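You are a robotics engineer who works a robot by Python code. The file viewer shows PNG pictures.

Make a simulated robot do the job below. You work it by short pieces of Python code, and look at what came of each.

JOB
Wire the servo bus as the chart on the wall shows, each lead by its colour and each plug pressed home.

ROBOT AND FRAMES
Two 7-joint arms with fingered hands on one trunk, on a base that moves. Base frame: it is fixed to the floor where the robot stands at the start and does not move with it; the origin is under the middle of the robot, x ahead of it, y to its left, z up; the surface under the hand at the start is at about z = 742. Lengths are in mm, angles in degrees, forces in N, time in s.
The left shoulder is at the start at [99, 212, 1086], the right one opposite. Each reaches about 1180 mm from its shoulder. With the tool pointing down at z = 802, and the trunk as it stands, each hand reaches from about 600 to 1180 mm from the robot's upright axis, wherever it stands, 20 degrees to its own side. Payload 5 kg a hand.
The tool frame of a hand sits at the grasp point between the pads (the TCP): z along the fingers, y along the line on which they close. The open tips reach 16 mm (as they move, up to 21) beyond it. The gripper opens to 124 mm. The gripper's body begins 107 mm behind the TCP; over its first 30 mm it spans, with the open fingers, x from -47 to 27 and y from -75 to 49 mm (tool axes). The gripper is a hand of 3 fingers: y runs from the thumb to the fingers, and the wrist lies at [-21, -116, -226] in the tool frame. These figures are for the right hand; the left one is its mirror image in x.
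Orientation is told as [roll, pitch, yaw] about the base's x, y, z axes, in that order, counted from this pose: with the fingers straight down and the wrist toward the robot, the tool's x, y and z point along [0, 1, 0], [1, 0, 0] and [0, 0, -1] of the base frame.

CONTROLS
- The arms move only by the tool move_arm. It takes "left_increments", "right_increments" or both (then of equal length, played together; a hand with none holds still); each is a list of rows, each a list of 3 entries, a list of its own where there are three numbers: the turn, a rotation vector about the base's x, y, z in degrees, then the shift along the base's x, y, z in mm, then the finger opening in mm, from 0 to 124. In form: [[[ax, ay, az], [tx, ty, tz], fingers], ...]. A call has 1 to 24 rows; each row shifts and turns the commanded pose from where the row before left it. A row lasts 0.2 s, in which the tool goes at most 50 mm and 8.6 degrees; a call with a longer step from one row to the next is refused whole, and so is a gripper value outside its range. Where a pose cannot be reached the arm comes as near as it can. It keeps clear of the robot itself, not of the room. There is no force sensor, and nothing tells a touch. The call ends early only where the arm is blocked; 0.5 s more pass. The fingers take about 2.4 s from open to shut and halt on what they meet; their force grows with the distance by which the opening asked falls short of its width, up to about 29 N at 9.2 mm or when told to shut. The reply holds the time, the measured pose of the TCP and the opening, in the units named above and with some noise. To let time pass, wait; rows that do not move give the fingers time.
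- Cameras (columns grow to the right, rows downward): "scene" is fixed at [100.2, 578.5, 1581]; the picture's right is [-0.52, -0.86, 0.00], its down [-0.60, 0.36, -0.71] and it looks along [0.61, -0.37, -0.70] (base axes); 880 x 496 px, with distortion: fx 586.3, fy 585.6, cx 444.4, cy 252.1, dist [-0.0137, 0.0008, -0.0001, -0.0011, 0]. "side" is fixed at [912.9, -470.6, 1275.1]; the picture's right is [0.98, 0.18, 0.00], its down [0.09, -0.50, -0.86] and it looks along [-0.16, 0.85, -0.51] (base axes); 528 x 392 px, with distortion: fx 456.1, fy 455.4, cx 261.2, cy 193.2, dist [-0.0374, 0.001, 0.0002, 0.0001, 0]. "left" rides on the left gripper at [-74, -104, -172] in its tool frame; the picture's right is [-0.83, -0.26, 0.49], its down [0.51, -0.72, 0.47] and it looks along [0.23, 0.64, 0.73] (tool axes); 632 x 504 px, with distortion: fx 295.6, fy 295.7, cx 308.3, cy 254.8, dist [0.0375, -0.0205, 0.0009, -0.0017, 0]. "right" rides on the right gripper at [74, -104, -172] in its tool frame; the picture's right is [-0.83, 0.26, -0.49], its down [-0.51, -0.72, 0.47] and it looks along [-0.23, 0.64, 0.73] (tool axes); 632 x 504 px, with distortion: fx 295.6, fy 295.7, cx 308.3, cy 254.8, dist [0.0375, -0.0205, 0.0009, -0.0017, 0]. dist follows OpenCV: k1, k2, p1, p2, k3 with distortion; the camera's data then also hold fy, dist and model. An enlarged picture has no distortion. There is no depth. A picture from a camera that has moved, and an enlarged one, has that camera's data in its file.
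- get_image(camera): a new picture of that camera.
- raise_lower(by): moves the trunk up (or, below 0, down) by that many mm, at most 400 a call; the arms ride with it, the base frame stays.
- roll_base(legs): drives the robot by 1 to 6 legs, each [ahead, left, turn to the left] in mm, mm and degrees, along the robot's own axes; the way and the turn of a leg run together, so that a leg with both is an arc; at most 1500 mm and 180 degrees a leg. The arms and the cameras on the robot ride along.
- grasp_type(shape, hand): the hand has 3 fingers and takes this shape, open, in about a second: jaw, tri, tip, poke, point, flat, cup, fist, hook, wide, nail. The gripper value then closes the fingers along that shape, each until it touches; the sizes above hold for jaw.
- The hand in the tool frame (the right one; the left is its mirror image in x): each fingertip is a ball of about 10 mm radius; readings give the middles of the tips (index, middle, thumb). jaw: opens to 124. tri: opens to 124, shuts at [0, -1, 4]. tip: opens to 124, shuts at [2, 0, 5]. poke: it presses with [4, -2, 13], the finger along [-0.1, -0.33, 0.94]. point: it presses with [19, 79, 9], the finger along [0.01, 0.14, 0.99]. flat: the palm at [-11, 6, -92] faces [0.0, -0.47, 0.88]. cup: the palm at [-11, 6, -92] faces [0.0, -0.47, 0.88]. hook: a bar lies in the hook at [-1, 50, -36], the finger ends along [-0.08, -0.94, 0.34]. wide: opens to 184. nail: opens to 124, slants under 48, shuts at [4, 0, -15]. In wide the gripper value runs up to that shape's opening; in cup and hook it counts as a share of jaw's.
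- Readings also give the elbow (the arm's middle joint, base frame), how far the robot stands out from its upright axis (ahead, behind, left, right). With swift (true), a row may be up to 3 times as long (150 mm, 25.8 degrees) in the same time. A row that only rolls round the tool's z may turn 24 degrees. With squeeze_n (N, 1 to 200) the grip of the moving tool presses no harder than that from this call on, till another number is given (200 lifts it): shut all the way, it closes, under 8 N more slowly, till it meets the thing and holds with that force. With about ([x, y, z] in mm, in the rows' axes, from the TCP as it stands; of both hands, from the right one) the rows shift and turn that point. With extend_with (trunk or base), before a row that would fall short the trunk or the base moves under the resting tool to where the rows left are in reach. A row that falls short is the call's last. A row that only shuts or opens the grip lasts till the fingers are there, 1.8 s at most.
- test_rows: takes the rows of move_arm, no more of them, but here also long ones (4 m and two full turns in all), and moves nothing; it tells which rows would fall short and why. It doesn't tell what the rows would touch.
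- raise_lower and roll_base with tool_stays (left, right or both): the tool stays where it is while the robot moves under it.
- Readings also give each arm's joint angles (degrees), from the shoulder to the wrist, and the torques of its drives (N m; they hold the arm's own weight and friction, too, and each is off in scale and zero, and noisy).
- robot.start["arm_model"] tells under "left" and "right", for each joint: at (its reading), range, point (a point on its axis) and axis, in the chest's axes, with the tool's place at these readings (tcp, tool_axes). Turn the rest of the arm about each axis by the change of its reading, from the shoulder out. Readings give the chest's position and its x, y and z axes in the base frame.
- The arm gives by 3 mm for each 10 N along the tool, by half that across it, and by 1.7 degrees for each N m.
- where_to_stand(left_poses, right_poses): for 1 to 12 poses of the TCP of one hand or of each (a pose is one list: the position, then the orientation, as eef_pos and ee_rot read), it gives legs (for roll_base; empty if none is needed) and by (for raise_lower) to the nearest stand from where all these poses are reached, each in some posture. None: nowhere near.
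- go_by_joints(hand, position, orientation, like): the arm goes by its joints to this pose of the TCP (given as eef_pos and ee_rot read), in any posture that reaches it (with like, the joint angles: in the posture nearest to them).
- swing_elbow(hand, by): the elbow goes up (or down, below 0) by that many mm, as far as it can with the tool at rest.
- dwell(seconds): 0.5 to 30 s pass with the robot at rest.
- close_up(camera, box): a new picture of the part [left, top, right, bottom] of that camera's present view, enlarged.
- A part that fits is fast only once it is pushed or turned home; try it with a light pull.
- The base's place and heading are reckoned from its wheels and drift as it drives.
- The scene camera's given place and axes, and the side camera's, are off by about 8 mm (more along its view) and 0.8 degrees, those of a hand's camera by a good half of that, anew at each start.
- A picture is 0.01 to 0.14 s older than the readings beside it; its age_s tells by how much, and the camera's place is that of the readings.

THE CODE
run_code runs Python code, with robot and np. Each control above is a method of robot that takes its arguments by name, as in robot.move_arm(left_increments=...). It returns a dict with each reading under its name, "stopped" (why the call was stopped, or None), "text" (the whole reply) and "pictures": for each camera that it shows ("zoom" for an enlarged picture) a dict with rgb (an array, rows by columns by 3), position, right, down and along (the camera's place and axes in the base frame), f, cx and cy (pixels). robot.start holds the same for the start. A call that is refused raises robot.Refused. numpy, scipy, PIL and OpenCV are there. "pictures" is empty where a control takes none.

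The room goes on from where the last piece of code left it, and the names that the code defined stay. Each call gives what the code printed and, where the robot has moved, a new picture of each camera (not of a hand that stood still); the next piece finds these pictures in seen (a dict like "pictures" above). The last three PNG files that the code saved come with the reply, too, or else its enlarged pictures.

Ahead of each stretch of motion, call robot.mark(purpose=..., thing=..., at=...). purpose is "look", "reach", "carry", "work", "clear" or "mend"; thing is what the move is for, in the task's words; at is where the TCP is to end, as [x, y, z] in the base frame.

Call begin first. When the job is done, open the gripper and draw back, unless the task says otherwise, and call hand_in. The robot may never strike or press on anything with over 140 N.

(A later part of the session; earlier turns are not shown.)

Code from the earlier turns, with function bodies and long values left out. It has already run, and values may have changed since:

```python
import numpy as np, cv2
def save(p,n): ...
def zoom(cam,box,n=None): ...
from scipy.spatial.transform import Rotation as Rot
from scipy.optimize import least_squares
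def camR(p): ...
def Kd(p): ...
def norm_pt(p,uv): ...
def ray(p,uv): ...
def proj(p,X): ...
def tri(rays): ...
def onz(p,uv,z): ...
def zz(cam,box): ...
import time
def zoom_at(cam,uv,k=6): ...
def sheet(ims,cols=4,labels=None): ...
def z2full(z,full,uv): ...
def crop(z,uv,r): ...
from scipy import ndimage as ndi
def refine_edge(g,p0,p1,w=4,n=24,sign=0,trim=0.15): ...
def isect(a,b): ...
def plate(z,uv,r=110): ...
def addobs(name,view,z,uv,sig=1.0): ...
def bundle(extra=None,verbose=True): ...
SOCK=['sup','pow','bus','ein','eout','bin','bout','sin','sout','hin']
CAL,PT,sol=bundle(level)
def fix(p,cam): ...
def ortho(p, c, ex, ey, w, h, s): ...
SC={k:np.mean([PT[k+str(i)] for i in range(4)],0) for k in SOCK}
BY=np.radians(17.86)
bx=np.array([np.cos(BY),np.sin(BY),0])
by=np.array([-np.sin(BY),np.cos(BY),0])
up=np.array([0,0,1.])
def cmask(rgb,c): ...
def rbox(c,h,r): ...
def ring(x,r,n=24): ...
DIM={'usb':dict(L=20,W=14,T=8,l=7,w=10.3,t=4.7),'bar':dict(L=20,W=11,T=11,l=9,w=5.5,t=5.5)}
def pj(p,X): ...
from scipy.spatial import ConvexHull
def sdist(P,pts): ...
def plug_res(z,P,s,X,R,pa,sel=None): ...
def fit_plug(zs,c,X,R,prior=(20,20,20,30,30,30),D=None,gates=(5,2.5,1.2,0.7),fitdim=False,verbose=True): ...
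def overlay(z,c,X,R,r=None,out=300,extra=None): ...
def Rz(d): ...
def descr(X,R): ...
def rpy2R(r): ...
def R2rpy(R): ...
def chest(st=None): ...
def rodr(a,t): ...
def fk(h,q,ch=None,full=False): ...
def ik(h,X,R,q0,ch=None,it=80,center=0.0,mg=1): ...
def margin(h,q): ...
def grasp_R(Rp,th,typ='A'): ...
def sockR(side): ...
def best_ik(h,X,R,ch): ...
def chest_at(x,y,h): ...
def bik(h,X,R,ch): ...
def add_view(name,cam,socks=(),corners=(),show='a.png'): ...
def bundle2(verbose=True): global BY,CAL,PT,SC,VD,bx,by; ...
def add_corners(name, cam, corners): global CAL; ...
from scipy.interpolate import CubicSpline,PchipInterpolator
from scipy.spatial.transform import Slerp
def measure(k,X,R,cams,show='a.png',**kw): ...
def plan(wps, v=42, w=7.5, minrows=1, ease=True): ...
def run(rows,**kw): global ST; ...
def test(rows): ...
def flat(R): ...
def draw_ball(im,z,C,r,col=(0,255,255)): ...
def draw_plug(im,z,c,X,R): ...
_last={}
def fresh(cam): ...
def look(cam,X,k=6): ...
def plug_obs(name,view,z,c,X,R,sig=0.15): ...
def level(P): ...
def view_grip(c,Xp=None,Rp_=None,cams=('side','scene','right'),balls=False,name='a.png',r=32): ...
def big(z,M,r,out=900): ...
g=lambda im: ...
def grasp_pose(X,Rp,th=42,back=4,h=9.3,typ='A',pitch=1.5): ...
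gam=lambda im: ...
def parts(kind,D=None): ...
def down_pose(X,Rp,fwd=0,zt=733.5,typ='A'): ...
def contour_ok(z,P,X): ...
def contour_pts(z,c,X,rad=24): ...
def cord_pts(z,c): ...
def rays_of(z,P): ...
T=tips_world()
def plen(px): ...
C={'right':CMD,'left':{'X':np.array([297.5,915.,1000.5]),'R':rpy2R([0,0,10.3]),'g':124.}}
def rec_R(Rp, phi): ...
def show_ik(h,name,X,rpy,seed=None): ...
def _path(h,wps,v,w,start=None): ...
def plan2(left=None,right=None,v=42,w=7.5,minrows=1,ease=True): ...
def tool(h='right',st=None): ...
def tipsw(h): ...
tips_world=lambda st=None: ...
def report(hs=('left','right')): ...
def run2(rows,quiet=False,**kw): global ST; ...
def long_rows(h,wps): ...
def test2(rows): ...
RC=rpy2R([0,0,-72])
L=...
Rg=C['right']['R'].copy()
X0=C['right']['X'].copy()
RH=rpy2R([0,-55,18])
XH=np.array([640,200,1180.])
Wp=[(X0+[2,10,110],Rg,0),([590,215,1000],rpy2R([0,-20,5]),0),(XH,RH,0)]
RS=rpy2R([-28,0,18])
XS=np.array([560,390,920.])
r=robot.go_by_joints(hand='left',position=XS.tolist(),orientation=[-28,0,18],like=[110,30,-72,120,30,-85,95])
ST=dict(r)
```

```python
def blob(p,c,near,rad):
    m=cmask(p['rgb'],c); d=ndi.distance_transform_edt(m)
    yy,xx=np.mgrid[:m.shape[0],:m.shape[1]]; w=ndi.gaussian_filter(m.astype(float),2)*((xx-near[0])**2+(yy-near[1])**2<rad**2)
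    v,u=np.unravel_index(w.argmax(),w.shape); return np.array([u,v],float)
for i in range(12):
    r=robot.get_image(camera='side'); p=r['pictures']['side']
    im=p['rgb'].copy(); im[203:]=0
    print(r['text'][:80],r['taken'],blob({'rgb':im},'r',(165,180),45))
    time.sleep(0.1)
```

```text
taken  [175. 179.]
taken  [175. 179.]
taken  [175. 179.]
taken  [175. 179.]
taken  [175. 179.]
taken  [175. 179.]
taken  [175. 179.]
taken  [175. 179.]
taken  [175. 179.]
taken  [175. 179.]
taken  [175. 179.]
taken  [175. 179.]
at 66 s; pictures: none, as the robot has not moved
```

```python
_last.clear(); fresh('left')
add_view('L1','left',SOCK,['cBL','cBR'],show='a.png')
bundle2()
def hang_init(c,px):
    X,e=tri([ray(fix(fresh(cam),cam),uv) for cam,uv in px.items()]); print('tri',X,np.round(e,1)); return X
Xh=hang_init('r',{'scene':(452,316),'side':(175,179),'left':(459,304)})
def vertR(yaw,a=-up):
    a=np.array(a,float);a/=np.linalg.norm(a); w=Rz(yaw)[:,0]; w=w-(w@a)*a; w/=np.linalg.norm(w); return np.array([a,w,np.cross(a,w)]).T
zs=[look(c,Xh) for c in('scene','side','left')]
save(sheet([big(z,Xh,int(28*z['f']/np.linalg.norm(Xh-z['position'])),450)['rgb'] for z in zs],3),'b.png')
```

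```text
skip hin [[22.35  9.35]
 [ 7.65 -4.28]
 [ 7.6  -4.39]
 [ 6.36 -4.96]]
pose noise [0.   0.   0.03]
rms 0.2922562118422879 B [ 2.14 -1.29  0.25]
[[  1.74  -0.43  -3.45   0.95   0.26  -0.2 ]
 [  0.19   1.05 -11.48   0.    -0.19  -0.09]
 [ -0.68   2.73  -0.16   0.7   -0.07   0.13]
 [ -2.97  -2.41  -0.75  -0.23   0.01  -0.18]]
scene0 rms 0.32 [ 0. -0. -0.  0.  0. -0.]
right0 rms 0.30 [ 0.14 -0.36 -0.38 -0.01 -0.07 -0.  ]
left0 rms 0.21 [ 0.09 -0.05 -0.06  0.05  0.02  0.01]
side0 rms 0.31 [ 0.  0. -0.  0. -0. -0.]
R1 rms 0.35 [ 0.49 -0.04  0.53  0.08  0.02  0.05]
R2 rms 0.30 [-0.44  0.64 -0.08 -0.07  0.09 -0.01]
R3 rms 0.29 [-0.29 -0.33 -0.09 -0.02 -0.04 -0.05]
L1 rms 0.26 [-0.11  0.15  0.06  0.01 -0.02 -0.  ]
[]
sup [841.37 396.13 779.64] hin [844.02  81.33 779.56] yaw 17.979250908242385 mat [860.63 501.5  742.99]
tri [610.36 250.01 857.03] [0.5 1.1 0.8]
at 74 s; pictures: a.png, b.png
```

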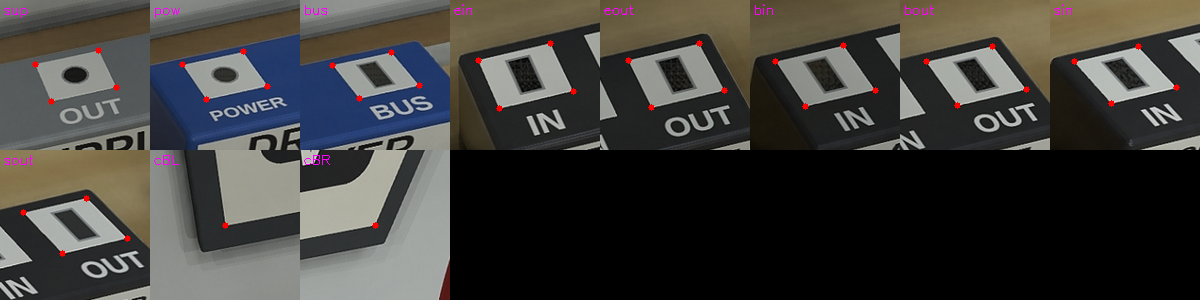

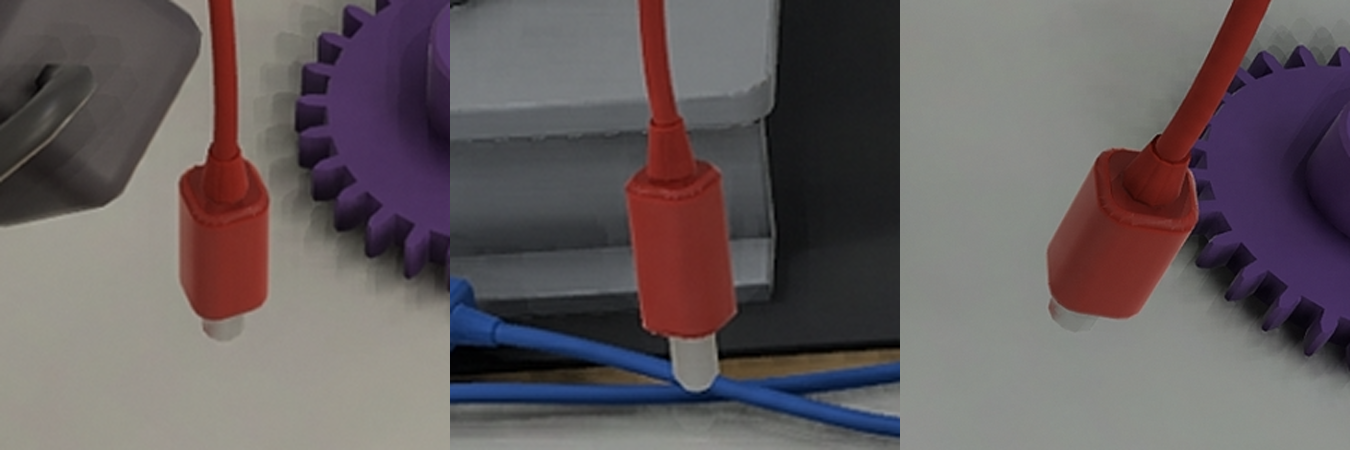

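```python
def fit_plug(zs,c,X,R,prior=(20,20,20,30,30,30),D=None,gates=(5,2.5,1.2,0.7),fitdim=False,verbose=True,shift=0.0,ret=False):
    # shift: mm that each hand-camera view may be off sideways
    kind='bar' if c=='r' else 'usb'; D=dict(D or DIM[kind]); X0=np.array(X,float);R0=np.array(R); prior=np.array(prior,float)
    CP=[contour_pts(z,c,X0) for z in zs]; nz=len(zs); nd=3 if fitdim else 0
    x=np.r_[np.zeros(6),[D['L'],D['W'],D['T']] if fitdim else [],np.zeros(2*nz)]
    sh=np.repeat([max(shift,.02) if z['cam'] in('left','right') else .05 for z in zs],2)
    pa0=parts(kind,D)
    def st(x):
        if fitdim: D.update(L=x[6],W=x[7],T=x[8]); pa=parts(kind,D)
        else: pa=pa0
        return X0+x[:3],R0@Rot.from_rotvec(np.radians(x[3:6])).as_matrix(),pa,[x[6+nd+2*i]*z['right']+x[7+nd+2*i]*z['down'] for i,z in enumerate(zs)]
    for g in gates:
        Xc,Rc,pa,S=st(x); sels=[]
        for z,(P,s),d_ in zip(zs,CP,S):
            if len(P)==0: sels.append(np.zeros(0,bool)); continue
            sel=plug_res(z,P,s,Xc+d_,Rc,pa); d=plug_res(z,P,s,Xc+d_,Rc,pa,np.ones(len(P),bool)); sels.append(sel&(np.abs(d)<g))
        def f(x):
            Xc,Rc,pa,S=st(x)
            r=[plug_res(z,P,s,Xc+d_,Rc,pa,sel)/0.3*min(1,np.sqrt(3/s))*0.6 for z,(P,s),sel,d_ in zip(zs,CP,sels,S) if sel.any()]
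            r=np.concatenate(r) if r else np.zeros(0); r=r*np.sqrt(2/(np.sqrt(1+r*r)+1))
            return np.r_[r,x[:6]/prior,x[6+nd:]/sh]
        sol=least_squares(f,x,x_scale=np.r_[1,1,1,5,5,5,np.ones(nd+2*nz)],max_nfev=25); x=sol.x
    Xc,Rc,pa,S=st(x)
    rms=[float(np.sqrt(np.mean(plug_res(z,P,s,Xc+d_,Rc,pa,sel)**2))) if sel.any() else 0 for z,(P,s),sel,d_ in zip(zs,CP,sels,S)]
    for z,d_ in zip(zs,S): z['shift']=d_
    if verbose: print('  n',[int(s.sum()) for s in sels],'rms',np.round(rms,2),x[6:9] if fitdim else '','shift',x[6+nd:])
    if ret: return Xc,Rc,sum(s.sum()/np.sqrt(cp[1])*(1-min(1,r_/.5)**2) for s,cp,r_ in zip(sels,CP,rms))
    return Xc,Rc
def descv(X,R):
    a,w,n=R.T; return '%s axis %s tilt %.1f  w-yaw %.1f'%(X,a,np.degrees(np.arccos(-a[2])),np.degrees(np.arctan2(w[1],w[0])))
def show_fit(zs,c,X,R,name='a.png',out=450,r=26):
    save(sheet([overlay(z,c,X+z.get('shift',0),R,out=out,r=r) for z in zs],len(zs) if len(zs)<4 else 2,[z['cam'] for z in zs]),name)
def fit_hang(c,X,cams,yaws,a=-up,name='a.png',**kw):
    zs=[look(k,X) for k in cams]; best=None
    for yw in yaws:
        Xc,Rc,sc=fit_plug(zs,c,X,vertR(yw,a),verbose=False,ret=True,shift=.6,**kw)
        if best is None or sc>best[2]: best=(Xc,Rc,sc)
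    Xc,Rc=fit_plug(zs,c,best[0],best[1],gates=(1.2,.6),shift=.6,**kw); print(descv(Xc,Rc)); show_fit(zs,c,Xc,Rc,name)
    return Xc,Rc,zs
Xb,Rb,zs=fit_hang('r',Xh,('scene','side','left'),(-15,15,45))
```

```text
n [127, 126, 202] rms [0.06 0.08 0.1 ]  shift [-0.01 -0.   -0.01  0.01  0.4  -0.18]
[610.79 250.08 854.22] axis [ 0.01 -0.01 -1.  ] tilt 1.1  w-yaw -8.9
at 76 s; pictures: a.png
```

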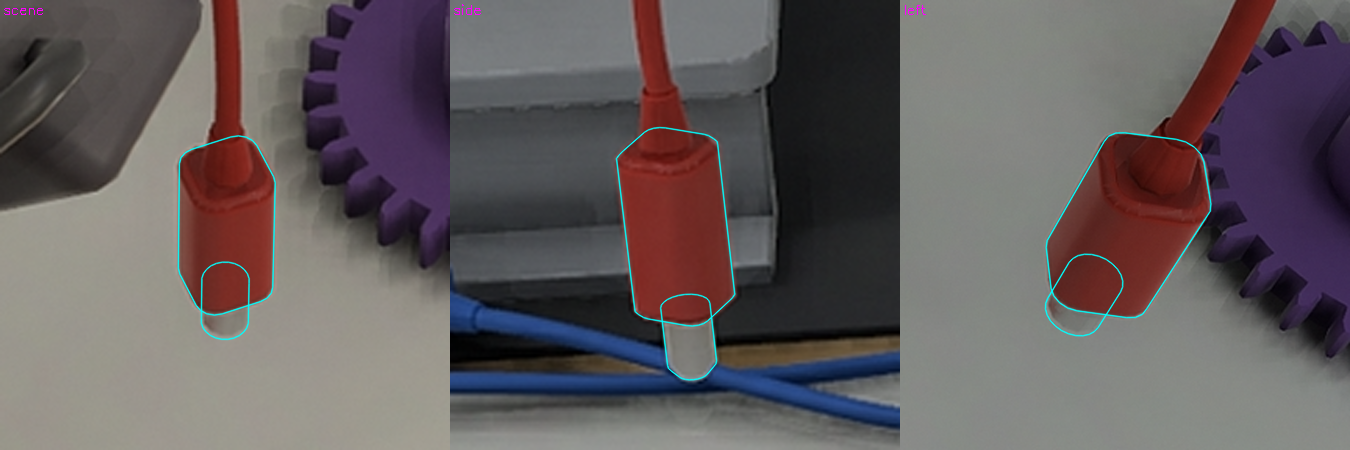

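```python
def rec_R(Rp,phi):
    a,w,n=Rp.T
    # w points away from the robot; the hand leans to the left of it
    l=np.cross(-a,w); t=np.radians(phi); z=np.cos(t)*a-np.sin(t)*l
    return np.array([np.cross(w,z),w,z]).T
LP=np.array([-1.7,-1.0,3.8])
Rl=rec_R(Rb,30); Bp=Xb-5.5*Rb[:,0]; Xl=Bp-Rl@LP; lft=np.cross(up,Rb[:,1])
print(Xl,R2rpy(Rl))
robot.mark(purpose='reach',thing='red lead, hanging plug',at=Xl.tolist())
r=run2(plan2(left=[(Xl+70*lft+[0,0,25],Rl,50),(Xl+16*lft,Rl,26)],v=25,minrows=11),squeeze_n=200)
def view_tips(h,cams,c=None,Xp=None,Rp_=None,name='b.png',r=36,M=None):
    T=tipsw(h); M=(T[0]+T[2])/2 if M is None else M; ims=[]
    for cam in cams:
        z=look(cam,M,6 if cam in('side','scene') else 4.5); s=z['f']/np.linalg.norm(M-z['position']); b=big(z,M,int(r*s),480); im=gam(b['rgb'])
        draw_ball(im,b,T[0],9);draw_ball(im,b,T[2],10.3)
        if Xp is not None: draw_plug(im,b,c,Xp,Rp_)
        ims.append(im)
    save(sheet(ims,3,cams),name)
view_tips('left',('side','left','scene'),'r',Xb,Rb)
```

```text
[612.19 253.36 862.14] [-30.64  -0.91  -8.9 ]
left t 79.5 tcp [614.1 270.1 862. ] rpy [-30.6, -0.8, -9.0] err [-0.57  0.93 -0.14] [ 0.06  0.1  -0.1 ] w 22.7 tips [[-1.3, 22.4, 5.4], [-0.2, -23.9, 3.9]]
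   q [101.1, 37.7, -62.8, 110.5, 63.8, -60.6, 58.0] tau [37.58, 5.48, 15.31, 5.06, 0.05, 1.36, 0.01] elbow [245.6, 751.5, 925.3]
   chest [-44.4, 211.3, 1093.0] stopped None
at 80 s; pictures: scene, left, side, b.png
```

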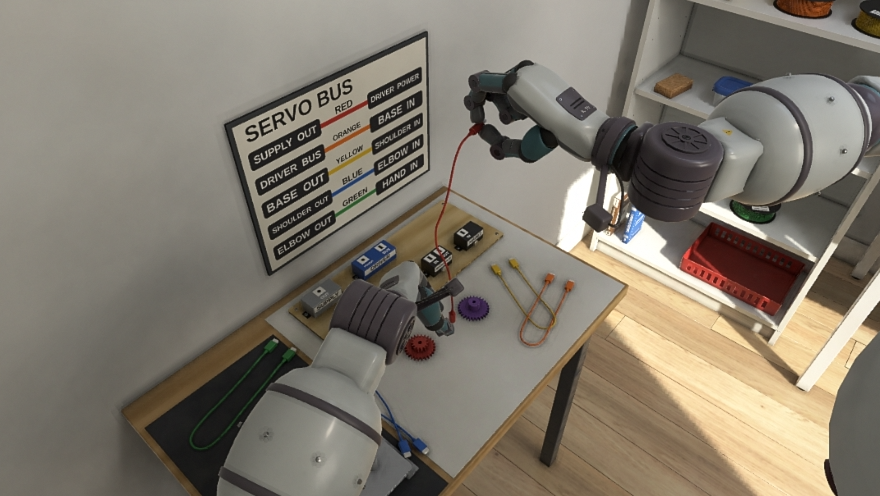

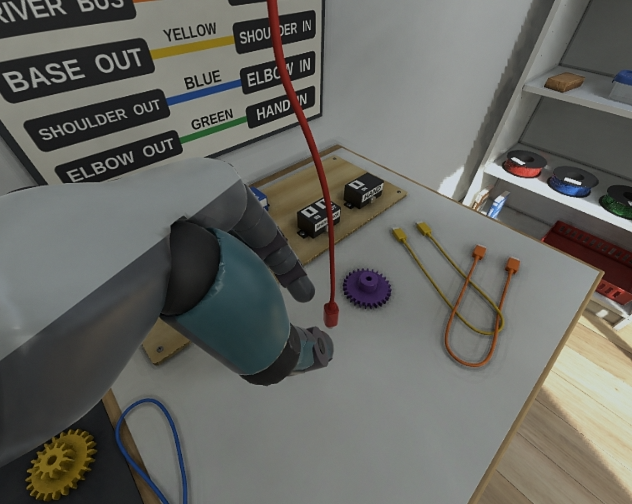

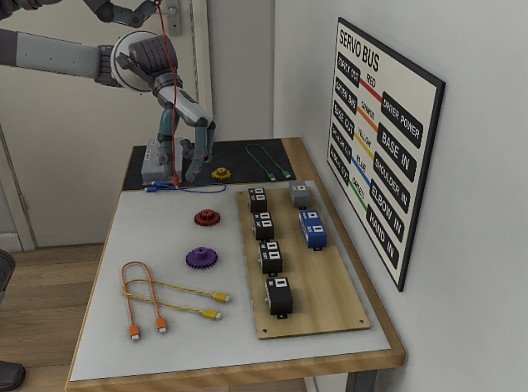

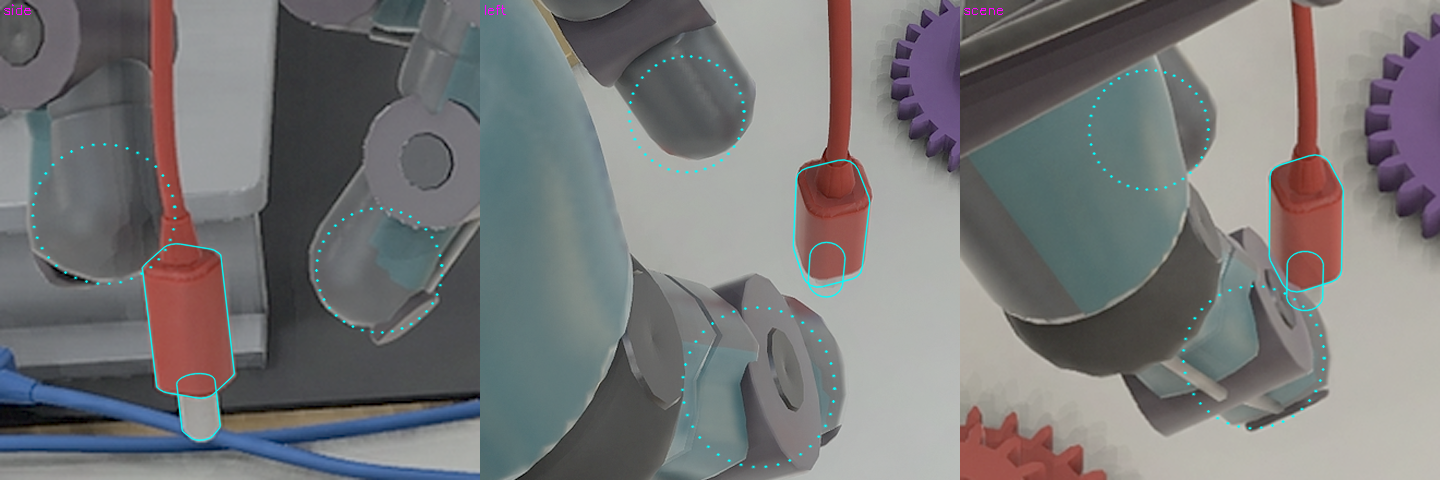

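```python
def err(h): return tool(h)[0]-C[h]['X']
robot.mark(purpose='reach',thing='red lead, hanging plug',at=Xl.tolist())
tgt=Xl-np.array([-.5,.8,0])+0.4*lft
rows=plan2(left=[(tgt,Rl,16)],v=7); rows['left'].append([[0,0,0],[0,0,0],0])
r=run2(rows,squeeze_n=15)
Xb2,Rb2,zs=fit_hang('r',Xb,('side','left','scene'),(-9,),prior=(3,3,3,8,8,8),gates=(2.5,1.2,.6))
T=tipsw('left'); print('balls in plug frame',(T[[0,2]]-Xb2)@Rb2)
```

```text
left t 82.0 tcp [612.2 253.8 862.6] rpy [-30.6, -0.8, -9.0] err [-0.56  0.84  0.46] [ 0.06  0.1  -0.1 ] w 6.0 tips [[-3.9, 12.4, 4.6], [1.3, -11.6, 2.9]]
   q [101.1, 36.2, -63.0, 110.7, 62.3, -61.3, 59.6] tau [37.53, 5.73, 15.87, 4.57, -0.02, 1.38, -0.18] elbow [255.0, 741.6, 926.8]
   chest [-44.4, 211.3, 1093.0] stopped None
Traceback (most recent call last):
  File "code50", line 7, in <module>
    Xb2,Rb2,zs=fit_hang('r',Xb,('side','left','scene'),(-9,),prior=(3,3,3,8,8,8),gates=(2.5,1.2,.6))
               ~~~~~~~~^^^^^^^^^^^^^^^^^^^^^^^^^^^^^^^^^^^^^^^^^^^^^^^^^^^^^^^^^^^^^^^^^^^^^^^^^^^^^
  File "code48", line 39, in fit_hang
    Xc,Rc=fit_plug(zs,c,best[0],best[1],gates=(1.2,.6),shift=.6,**kw); print(descv(Xc,Rc)); show_fit(zs,c,Xc,Rc,name)
          ~~~~~~~~^^^^^^^^^^^^^^^^^^^^^^^^^^^^^^^^^^^^^^^^^^^^^^^^^^^
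TypeError: fit_plug() got multiple values for keyword argument 'gates'
at 82 s; pictures: scene, left, side, 342_zoom.png, 344_zoom.png, 346_zoom.png
```

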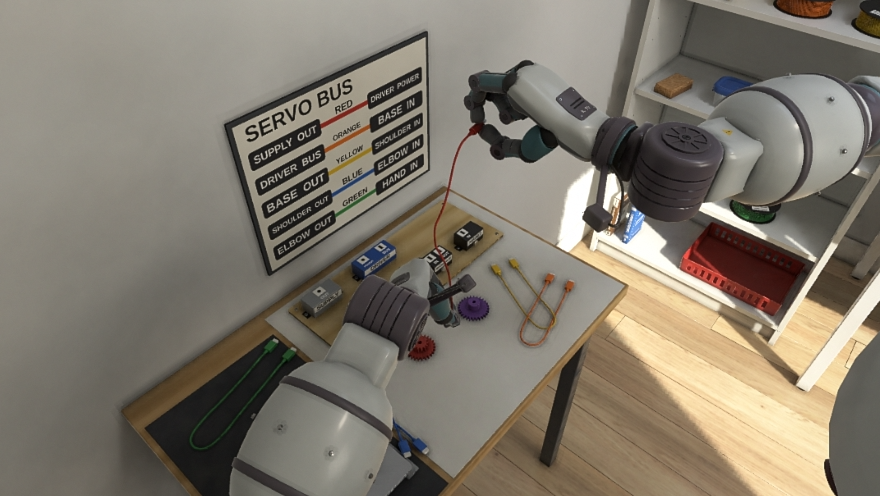

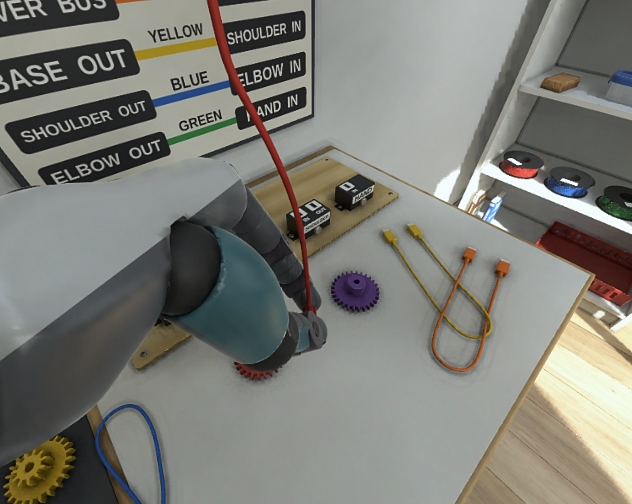

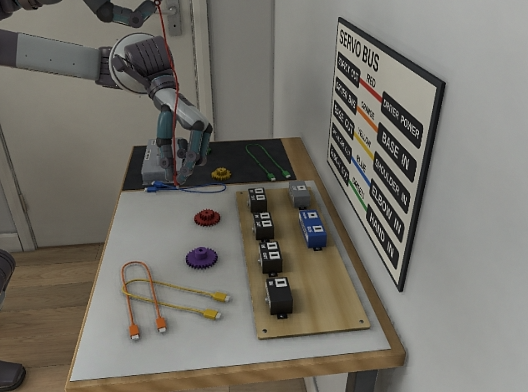

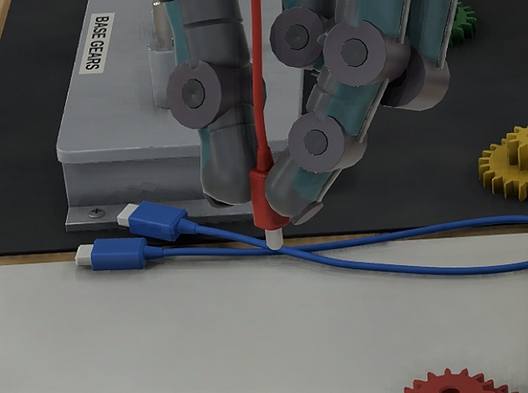

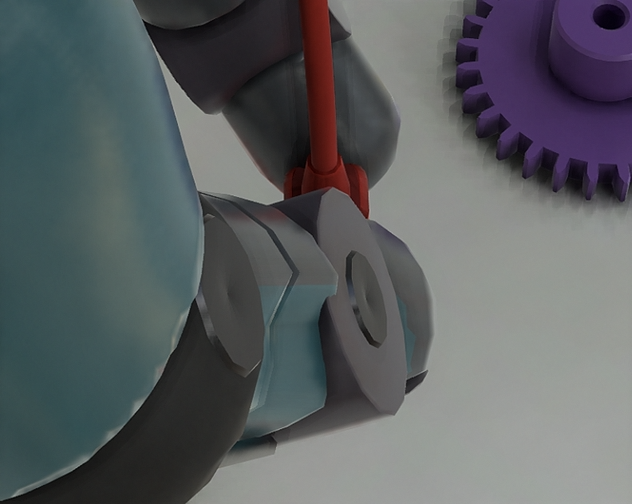

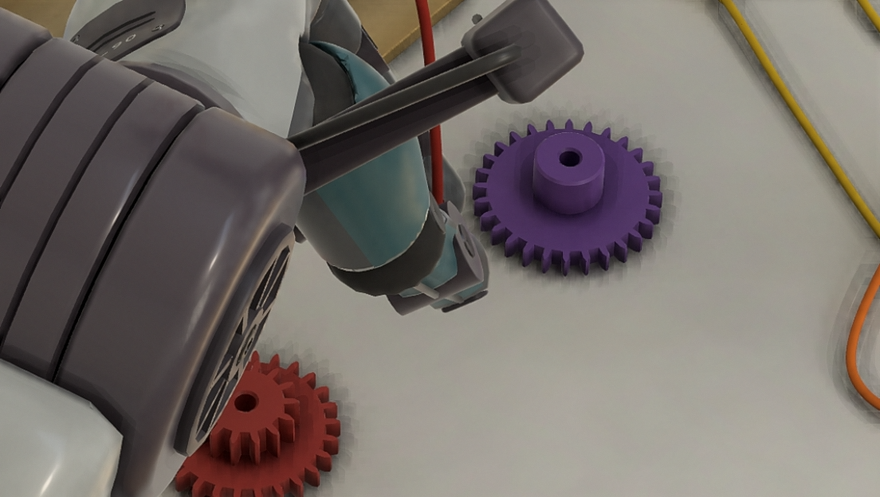

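```python
def fit_hang(c,X,cams,yaws,a=-up,name='a.png',gates=(5,2.5,1.2,.7),shift=.6,zs=None,**kw):
    zs=zs or [look(k,X) for k in cams]; best=None
    for yw in yaws:
        Xc,Rc,sc=fit_plug(zs,c,X,vertR(yw,a),verbose=False,ret=True,shift=shift,gates=gates,**kw)
        if best is None or sc>best[2]: best=(Xc,Rc,sc)
    Xc,Rc=fit_plug(zs,c,best[0],best[1],gates=(.8,.45),shift=shift,**kw); print(descv(Xc,Rc)); show_fit(zs,c,Xc,Rc,name)
    return Xc,Rc,zs
Xb2,Rb2,zs=fit_hang('r',Xb,('side','left'),(-9,-25),prior=(3,3,3,12,8,8),gates=(2.,1.,.5))
T=tipsw('left'); print('balls in plug frame',(T[[0,2]]-Xb2)@Rb2)
save(sheet([gam(big(z,Xb,int(26*z['f']/np.linalg.norm(Xb-z['position'])),600)['rgb']) for z in zs],2),'b.png')
```

```text
n [72, 72] rms [0.11 0.2 ]  shift [ 0.   -0.    0.41  0.29]
[612.73 248.83 854.89] axis [-0.03  0.05 -1.  ] tilt 3.5  w-yaw -35.4
balls in plug frame [[ -6.38  10.    -4.31]
 [ -3.66 -13.73   1.63]]
at 82 s; pictures: a.png, b.png
```

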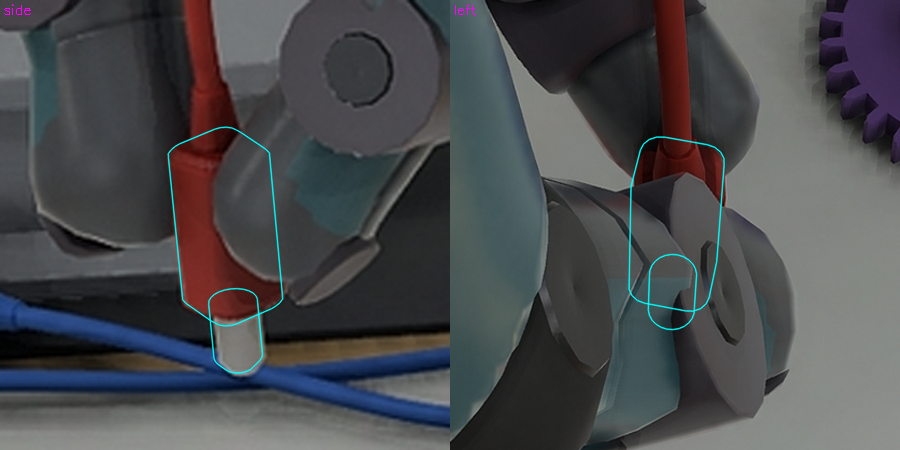

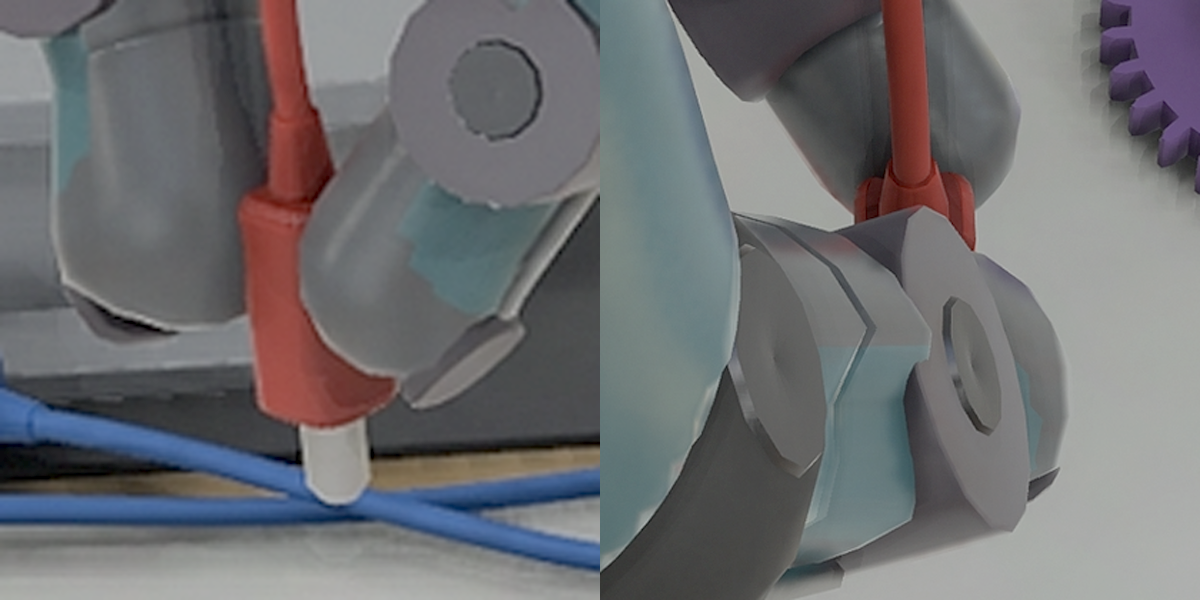

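```python
HC={'right':(np.array([74,-104,-172.]),np.array([[-.83,.26,-.49],[-.51,-.72,.47],[-.23,.64,.73]]).T),'left':(np.array([-74,-104,-172.]),np.array([[-.83,-.26,.49],[.51,-.72,.47],[.23,.64,.73]]).T)}
def handcam(h,X,R):
    p,Rc=HC[h]; Rw=R@Rc; return dict(position=X+R@p,right=Rw[:,0],down=Rw[:,1],along=Rw[:,2],f=295.6,cx=308.3,cy=254.8)
def view_eval(X,rpy,P):
    c=handcam('right',np.array(X,float),rpy2R(rpy)); d=c['position']-P
    print(X,rpy,'px',pj(c,P[None])[0],'dist %.0f elev %.0f az(from front) %.0f'%(np.linalg.norm(d),np.degrees(np.arcsin(d[2]/np.linalg.norm(d))),np.degrees(np.arctan2(-d@by,-d@bx))),'cord span %.0f'%np.linalg.norm(np.array(X)+rpy2R(rpy)@[27,0,-11]-P-[0,0,40]))
P=SC['pow']
for X,rpy in [([780,110,930],[0,-30,18]),([780,110,930],[0,-30,35]),([790,100,900],[0,-25,35]),([780,80,900],[-10,-25,35]),([770,120,950],[0,-35,25])]: view_eval(X,rpy,P)
Xt,Rt=tool('left'); print('plug in tool',Rt.T@(Xb2-Xt),Rt.T@Rb2[:,0])
XV=np.array([780,90,915.]); RV=rpy2R([0,-28,30]); view_eval(XV,[0,-28,30],P)
Rins=Rz(25)@C['left']['R']; tipT=Rt.T@(Xb2+18.7*Rb2[:,0]-Xt)
Xhov=P+[0,0,10]-Rins@tipT; print(Xhov,R2rpy(Rins))
test2({'left':long_rows('left',[(Xhov+[-60,-10,45],Rins,0),(Xhov,Rins,0)]),'right':long_rows('right',[([740,130,1040],rpy2R([0,-40,25]),0),(XV,RV,0)])})
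```

```text
[780, 110, 930] [0, -30, 18] px [142.99 278.98] dist 412 elev 37 az(from front) 12 cord span 226
[780, 110, 930] [0, -30, 35] px [190.45 284.71] dist 436 elev 35 az(from front) 20 cord span 232
[790, 100, 900] [0, -25, 35] px [197.65 251.28] dist 418 elev 34 az(from front) 23 cord span 220
[780, 80, 900] [-10, -25, 35] px [176.99 219.01] dist 421 elev 31 az(from front) 19 cord span 237
[770, 120, 950] [0, -35, 25] px [159.09 308.76] dist 434 elev 35 az(from front) 13 cord span 238
plug in tool [-0.22  1.19  9.11] [ 0.55 -0.05  0.84]
[780.  90. 915.] [0, -28, 30] px [176.14 258.72] dist 431 elev 34 az(from front) 20 cord span 237
[873.89 294.54 816.04] [-30.64  -0.91  16.1 ]
every row is in reach
left fingertips at the last pose, as now bent (base frame): [[887.0, 292.0, 814.0], [857.0, 336.0, 865.0], [863.0, 291.0, 813.0]]
right fingertips at the last pose, as now bent (base frame): [[780.0, 97.0, 933.0], [756.0, 63.0, 974.0], [762.0, 84.0, 924.0]]
at 82 s; pictures: scene, side
```

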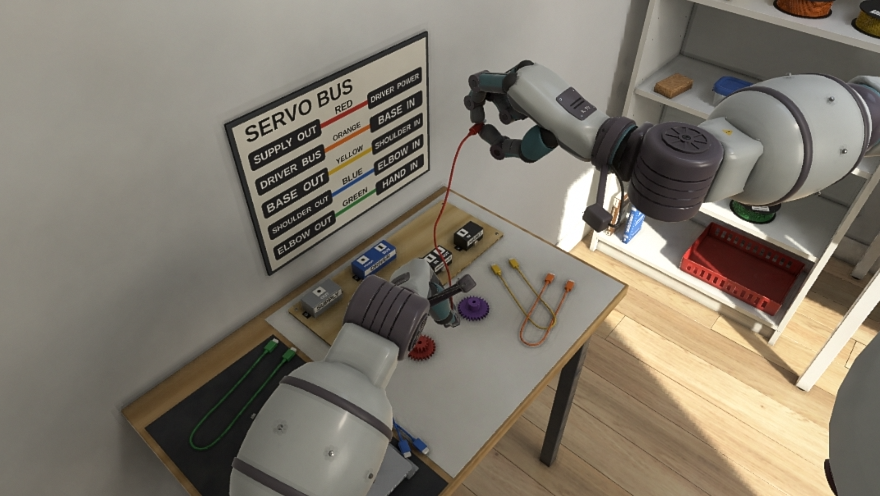

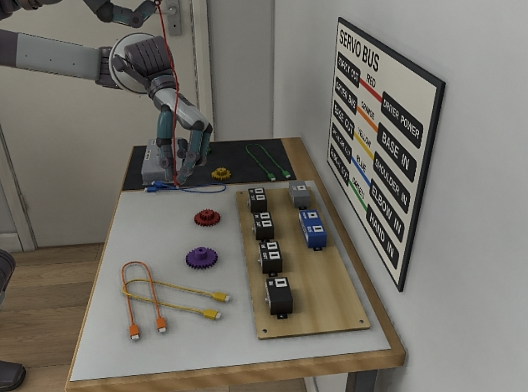

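```python
HS=np.array([[4,14,-15,11],[4,38,-24,13],[4,-14,-16,12],[4,-40,-34,16],[2,-50,-70,20],[4,42,-55,14],[-13,0,-36,13],[-13,35,-36,15],[-5,25,-95,28],[-5,-45,-100,30],[-10,-10,-120,38],[-10,-45,-150,40],[-15,-80,-180,45],[-21,-116,-226,62],[74,-104,-172,22],[40,-104,-185,16]],float)
def spheres(h,X,R):
    P=HS[:,:3].copy()
    if h=='left': P[:,0]*=-1
    return X+P@R.T,HS[:,3]
def sim(rows,cord=None):
    S={h:[C[h]['X'].copy(),C[h]['R'].copy()] for h in C}; n=len(next(iter(rows.values()))); out=[]
    for i in range(n):
        for h,r in rows.items(): S[h][0]=S[h][0]+r[i][1]; S[h][1]=Rot.from_rotvec(np.radians(r[i][0])).as_matrix()@S[h][1]
        (A,ra),(B,rb)=spheres('left',*S['left']),spheres('right',*S['right'])
        d=(np.linalg.norm(A[:,None]-B[None],axis=2)-ra[:,None]-rb[None]).min()
        wall=986-max((A@bx+ra).max(),(B@bx+rb).max()); low=min((A[:,2]-ra).min(),(B[:,2]-rb).min())
        e=[]
        for c in (cord or []):
            e.append(S[c[0]][0]+S[c[0]][1]@np.array(c[1]) if isinstance(c[0],str) else np.array(c,float))
        out.append([d,wall,low,np.linalg.norm(e[0]-e[1]) if cord else 0])
    out=np.array(out); print(n,'rows; hands apart',out[:,0].round().astype(int).tolist(),'\n wall min %.0f lowest %.0f'%(out[:,1].min(),out[:,2].min()),'cord span',out[:,3].round().astype(int).tolist())
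Xhov=P+[0,0,12]-Rins@tipT
rows=plan2(left=[(Xhov+[-70,-10,35],Rins,0),(Xhov+[-5,0,14],Rins,0),(Xhov,Rins,0)],right=[([735,135,1040],rpy2R([0,-40,25]),0),(XV,RV,0)],v=26)
sim(rows,[('left',[-9,1,-5]),('right',[27,0,-11])])
```

```text
15 rows; hands apart [138, 133, 128, 124, 123, 123, 124, 127, 129, 127, 132, 140, 148, 153, 155] 
 wall min 8 lowest 822 cord span [309, 296, 281, 268, 255, 243, 233, 225, 220, 217, 218, 223, 229, 232, 234]
at 82 s; pictures: none, as the robot has not moved
```

```python
robot.mark(purpose='carry',thing='red plug to DRIVER POWER',at=Xhov.tolist())
r=run2(rows)
Xt,Rt=tool('left'); Xe=Xt+Rt@(tipT)+[0,0,18.7]
zs=[look(c,Xe-[0,0,12]) for c in('side','right')]
save(sheet([gam(big(z,Xe-[0,0,12],int(32*z['f']/np.linalg.norm(Xe-z['position'])),640)['rgb']) for z in zs],2),'a.png')
```

```text
left t 85.5 tcp [873.4 293.7 817.1] rpy [-30.7, -0.9, 16.1] err [-0.49 -0.84 -0.94] [-0.06 -0.    0.  ] w 6.0 tips [[-3.9, 12.4, 4.6], [1.3, -11.6, 2.9]]
   q [106.2, 18.1, -64.6, 70.5, 49.2, -55.5, 65.5] tau [48.25, 2.49, 15.1, 6.02, -0.09, 1.35, -0.04] elbow [347.6, 619.5, 934.3]
right t 85.5 tcp [780.5  88.4 912.5] rpy [0.1, -27.9, 29.9] err [ 0.5 -1.6 -2.5] [ 0.03  0.13 -0.05] w 4.0 tips [[6.3, 11.0, -15.1], [2.9, -12.7, -17.1]]
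   q [144.8, 62.8, -116.0, 107.6, 40.6, -25.3, 61.9] tau [24.06, -4.7, 24.2, -0.43, -0.8, 0.78, 0.33] elbow [319.9, -356.1, 1146.4]
   chest [-44.5, 210.9, 1092.7] stopped None
at 85 s; pictures: scene, right, left, side, a.png
```

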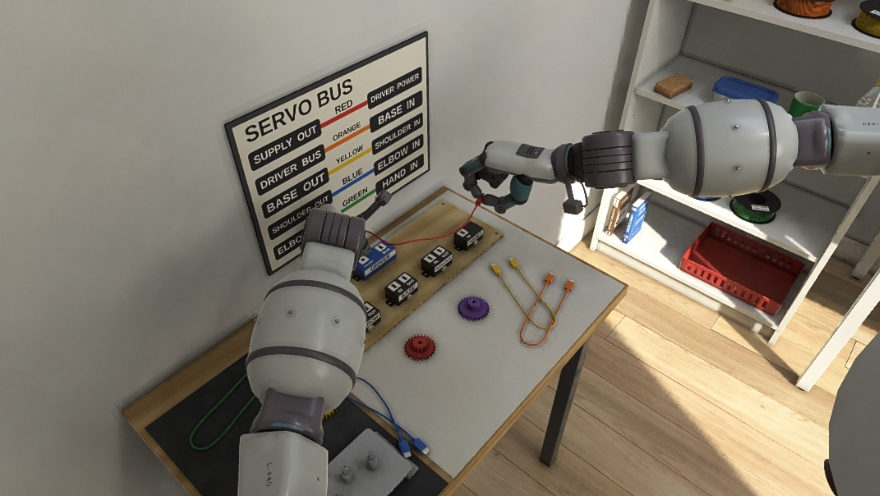

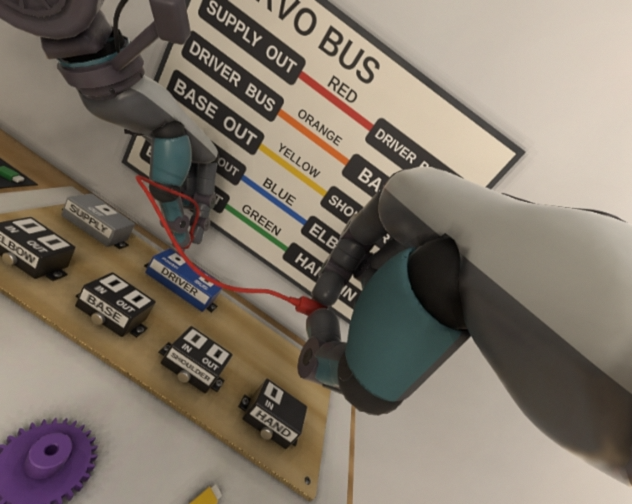

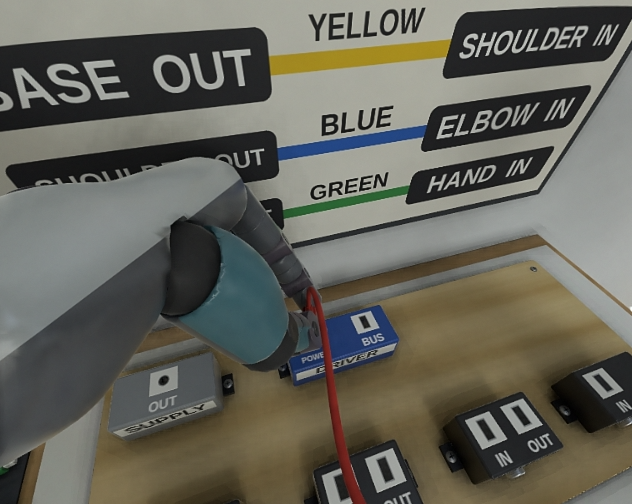

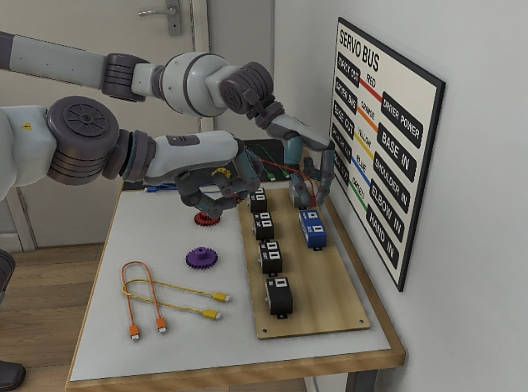

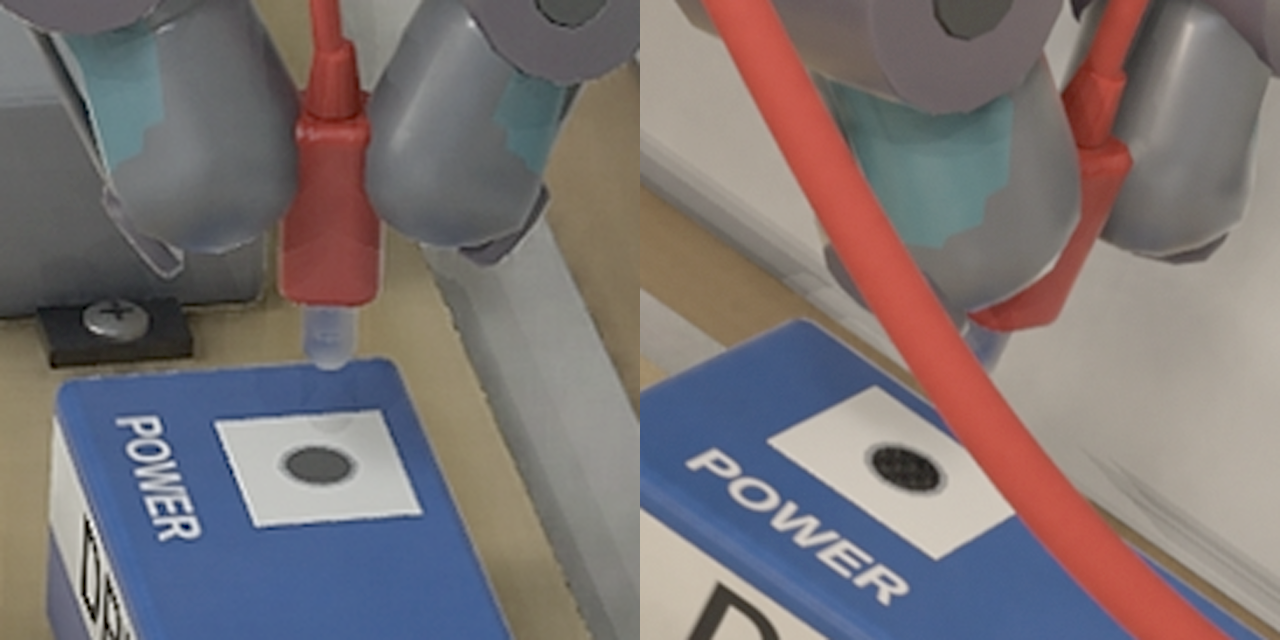

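```python
def samp(img,P): return ndi.map_coordinates(img,[P[...,1],P[...,0]],order=1,mode='nearest')
def edge_off(V,ss,sig=1.0):
    G=-np.gradient(ndi.gaussian_filter1d(V,sig,axis=1,mode='nearest'),axis=1); k=G.argmax(1); gm=G.max(1)
    Wt=np.maximum(G-.5*gm[:,None],0)*(np.abs(np.arange(len(ss))[None]-k[:,None])<=4)
    return (Wt*ss).sum(1)/(Wt.sum(1)+1e-9),gm,k
def anchor(z,keys,verbose=True):
    g=z['rgb'].astype(float).min(2); H,W=g.shape; tot=np.zeros(2)
    for wmm in(2.2,1.0,.6):
        N=[];D=[]
        for k in keys:
            q=pj(z,np.array([PT[k+str(i)] for i in range(4)])); s=z['f']/np.linalg.norm(SC[k]-z['position'])
            for i in range(4):
                p0,p1=q[i],q[(i+1)%4]; d=(p1-p0)/np.linalg.norm(p1-p0); n=np.array([-d[1],d[0]]); n*=np.sign(n@(p0-q.mean(0)))
                B=p0+np.linspace(.12,.88,14)[:,None]*(p1-p0); ss=np.linspace(-1,1,33)*max(3,wmm*s)
                V=samp(g,B[:,None]+ss[None,:,None]*n); t,gm,kk=edge_off(V,ss,1.5)
                ins=samp(g,B+(t-2.5)[:,None]*n); out=samp(g,B+(t+2.5)[:,None]*n)
                ok=(ins>110)&(ins-out>30)&(kk>1)&(kk<31)&(B[:,0]>5)&(B[:,0]<W-5)&(B[:,1]>5)&(B[:,1]<H-5)
                N+=[n]*ok.sum(); D+=list(t[ok])
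        if len(D)<10: print('anchor failed',z['cam']); return z
        N=np.array(N);D=np.array(D)
        x=least_squares(lambda x:np.r_[N@x-D,0.02*x],np.zeros(2),loss='cauchy',f_scale=.5).x
        z['cx']+=x[0]; z['cy']+=x[1]; tot+=x
    if verbose: print('anchor',z['cam'],'%.2f %.2f mm'%tuple(tot/s),'n',len(D),'mad %.2f px'%np.median(np.abs(N@x-D)))
    z['anch']=True
    return z
def sil_samples(z,Q,step):
    P=pj(z,Q); v=ConvexHull(P).vertices; A=[];Nn=[];X3=[]
    for i in range(len(v)):
        p0,p1=P[v[i]],P[v[(i+1)%len(v)]]; L=np.linalg.norm(p1-p0); n=np.array([(p1-p0)[1],-(p1-p0)[0]])/max(L,1e-9); m=int(L/step+.6)
        for t in (np.arange(m)+.5)/max(m,1): A.append(p0+t*(p1-p0)); Nn.append(n); X3.append(Q[v[i]]+t*(Q[v[(i+1)%len(v)]]-Q[v[i]]))
    return np.array(A),np.array(Nn),np.array(X3),P
def efit(zs,c,X,R,prior=(3,3,3,10,6,6),gates=(1.6,1.2,.8,.6,.45),shift=.5,tip=True,verbose=True):
    kind='bar' if c=='r' else 'usb'; pa=parts(kind); X0=np.array(X,float); R0=np.array(R); prior=np.array(prior,float); nz=len(zs)
    sh=np.repeat([.05 if (z.get('anch') or z['cam'] in('side','scene')) else shift for z in zs],2); x=np.zeros(6+2*nz)
    for z in zs:
        if z.get('_c')!=c:
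            rgb=z['rgb'].astype(float); m=cmask(z['rgb'],c); ch=rgb-rgb.mean(2,keepdims=True); col=np.median(ch[m],0) if m.any() else np.array([1.,0,0]); col/=np.linalg.norm(col)
            z['_ch']=ch@col; z['_m']=m.astype(float); z['_c']=c; z['_g']=rgb.mean(2)
    for g in gates:
        Xc=X0+x[:3]; Rc=R0@Rot.from_rotvec(np.radians(x[3:6])).as_matrix(); M=[]
        for i,z in enumerate(zs):
            s=z['f']/np.linalg.norm(Xc-z['position']); d_=x[6+2*i]*z['right']+x[7+2*i]*z['down']; H,W=z['_g'].shape
            S=[sil_samples(z,Xc+d_+q@Rc.T,.45*s) for q in pa]; z['_pts']=[]
            for j,(A,Nn,X3,_) in enumerate(S):
                if j==1 and not tip: continue
                ok=(A[:,0]>4)&(A[:,0]<W-4)&(A[:,1]>4)&(A[:,1]<H-4)
                for k in range(3):
                    if k!=j: ok&=sdist(S[k][3],A)>.6*s
                if j!=1: ok&=sdist(pj(z,Xc+d_+np.vstack([ring(-16,2.2),ring(-30,3.5)])@Rc.T),A)>.3*s
                ss=np.linspace(-1,1,25)*max(2.5,g*s); Pq=A[:,None]+ss[None,:,None]*Nn[:,None]; e=max(2,.45*s)
                if j!=1:
                    t,gm,kk=edge_off(samp(z['_ch'],Pq),ss); E=A+t[:,None]*Nn
                    ok&=(samp(z['_m'],E-e*Nn)>.5)&(samp(z['_m'],E+e*Nn)<.5)
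                else:
                    Vc=np.stack([samp(z['rgb'][...,k].astype(float),Pq) for k in range(3)],-1); G=np.linalg.norm(np.gradient(ndi.gaussian_filter1d(Vc,1.5,axis=1,mode='nearest'),axis=1),axis=2)
                    t,gm,kk=edge_off(-np.cumsum(G,1)+G/2,ss,.1); E=A+t[:,None]*Nn
                    ok&=(gm/(ss[1]-ss[0])>7)&(samp(z['_m'],E+e*Nn)<.5)&(samp(z['_m'],E-e*Nn)<.5)
                ok&=(kk>1)&(kk<23)
                if ok.any(): M.append((i,(X3[ok]-Xc-d_)@Rc,Nn[ok],E[ok],s,[1,.8,.5][j])); z['_pts'].append(E[ok])
        def res(x,raw=False):
            Xc=X0+x[:3]; Rc=R0@Rot.from_rotvec(np.radians(x[3:6])).as_matrix(); out=[]
            for i,L3,Nn,E,s,wt in M:
                z=zs[i]; r=((pj(z,Xc+x[6+2*i]*z['right']+x[7+2*i]*z['down']+L3@Rc.T)-E)*Nn).sum(1)/s
                out.append(r if raw else np.sign(r)*np.sqrt(np.log1p((r/(.12+.15*g))**2))*wt*1.2)
            return out if raw else np.concatenate(out+[x[:6]/prior,x[6:]/sh])
        sol=least_squares(res,x,x_scale=np.r_[1,1,1,5,5,5,np.ones(2*nz)],max_nfev=20); x=sol.x
    Xc=X0+x[:3]; Rc=R0@Rot.from_rotvec(np.radians(x[3:6])).as_matrix(); rr=res(x,True)
    for i,z in enumerate(zs): z['shift']=x[6+2*i]*z['right']+x[7+2*i]*z['down']
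    sd=np.sqrt(np.diag(np.linalg.inv(sol.jac.T@sol.jac)))[:6]
    score=sum((np.exp(-(r/.15)**2)*m[5]).sum() for r,m in zip(rr,M))
    if verbose: print('  efit',[(zs[m[0]]['cam'],len(r),round(float(np.median(np.abs(r))),2)) for r,m in zip(rr,M)],'sd',sd,'score %.0f'%score)
    return Xc,Rc,score
def show_e(zs,c,X,R,name='a.png',r=28,out=620,sock=None,M=None):
    ims=[]; M=X+4*R[:,0] if M is None else M
    for z in zs:
        s=z['f']/np.linalg.norm(X-z['position']); b=big(z,M,int(r*s),out); im=gam(b['rgb']); k=b['f']/z['f']
        for q in parts('bar' if c=='r' else 'usb'):
            A=sil_samples(b,X+z.get('shift',0)+q@R.T,7)[0]
            for p in A: cv2.circle(im,tuple(np.round(p*16).astype(int).tolist()),14,(0,255,255),-1,cv2.LINE_AA,4)
        for E in z.get('_pts',[]):
            for p in (E-[z['cx'],z['cy']])*k+[b['cx'],b['cy']]: cv2.circle(im,tuple(np.round(p*16).astype(int).tolist()),12,(255,0,255),-1,cv2.LINE_AA,4)
        if sock:
            for p in pj(b,np.array([PT[sock+str(i)] for i in range(4)]+[SC[sock]+0.5*bx])): cv2.circle(im,tuple(np.round(p*16).astype(int).tolist()),30,(0,255,0),-1,cv2.LINE_AA,4)
        ims.append(im)
    save(sheet(ims,min(3,len(ims)),[z['cam'] for z in zs]),name)
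def efit_multi(zs,c,X,R,rolls=(0,),offs=((0,0,0),),**kw):
    best=None
    for ro in rolls:
        for o in offs:
            t=efit(zs,c,X+o,R@Rot.from_euler('x',ro,degrees=True).as_matrix(),verbose=False,**kw)
            if best is None or t[2]>best[2]: best=t
    kw['gates']=(.7,.5,.45); Xc,Rc,_=efit(zs,c,best[0],best[1],**kw); print(descv(Xc,Rc)); return Xc,Rc
def hole(k): return SC[k]+0.45*bx
def tip_off(k,c,X,R):
    D=DIM['bar' if c=='r' else 'usb']; E=X+(D['L']/2+D['l'])*R[:,0]; d=E-hole(k)
    print('tip rel. socket (bx,by,up): %.2f %.2f %.2f'%(d@bx,d@by,d[2]),' axis lean (bx,by) deg: %.1f %.1f'%(np.degrees(R[:,0]@bx),np.degrees(R[:,0]@by)),' twist %.1f'%((np.degrees(np.arctan2(R[1,1],R[0,1])-BY)+90)%180-90)); return E
for z in zs: anchor(z,['pow','bus'])
Xp,Rp=efit_multi(zs,'r',Xe,vertR(10),rolls=(-15,0,15),offs=((0,0,0),(1.5,0,0),(0,1.5,0),(0,-1.5,0)))
E=tip_off('pow','r',Xp,Rp); show_e(zs,'r',Xp,Rp,sock='pow',M=Xp-[0,0,12],r=32)
print('in tool',Rt.T@(Xp-Xt),Rt.T@Rp[:,0],Rt.T@Rp[:,1])
```

```text
anchor side -0.01 -0.03 mm n 112 mad 0.12 px
anchor right 2.26 1.28 mm n 77 mad 0.17 px
  efit [('side', 71, 0.2), ('side', 34, 0.08), ('side', 8, 1.17), ('right', 55, 0.05), ('right', 9, 0.13), ('right', 10, 0.08)] sd [0.06 0.08 0.08 0.73 0.22 0.17] score 91
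[874.52 290.75 810.81] axis [ 0.09  0.03 -1.  ] tilt 5.7  w-yaw 6.9
tip rel. socket (bx,by,up): 0.36 0.20 12.53  axis lean (bx,by) deg: 5.7 0.0  twist -11.0
in tool [0.5  0.15 7.02] [0.51 0.08 0.85] [-0.18  0.98  0.01]
at 85 s; pictures: a.png
```

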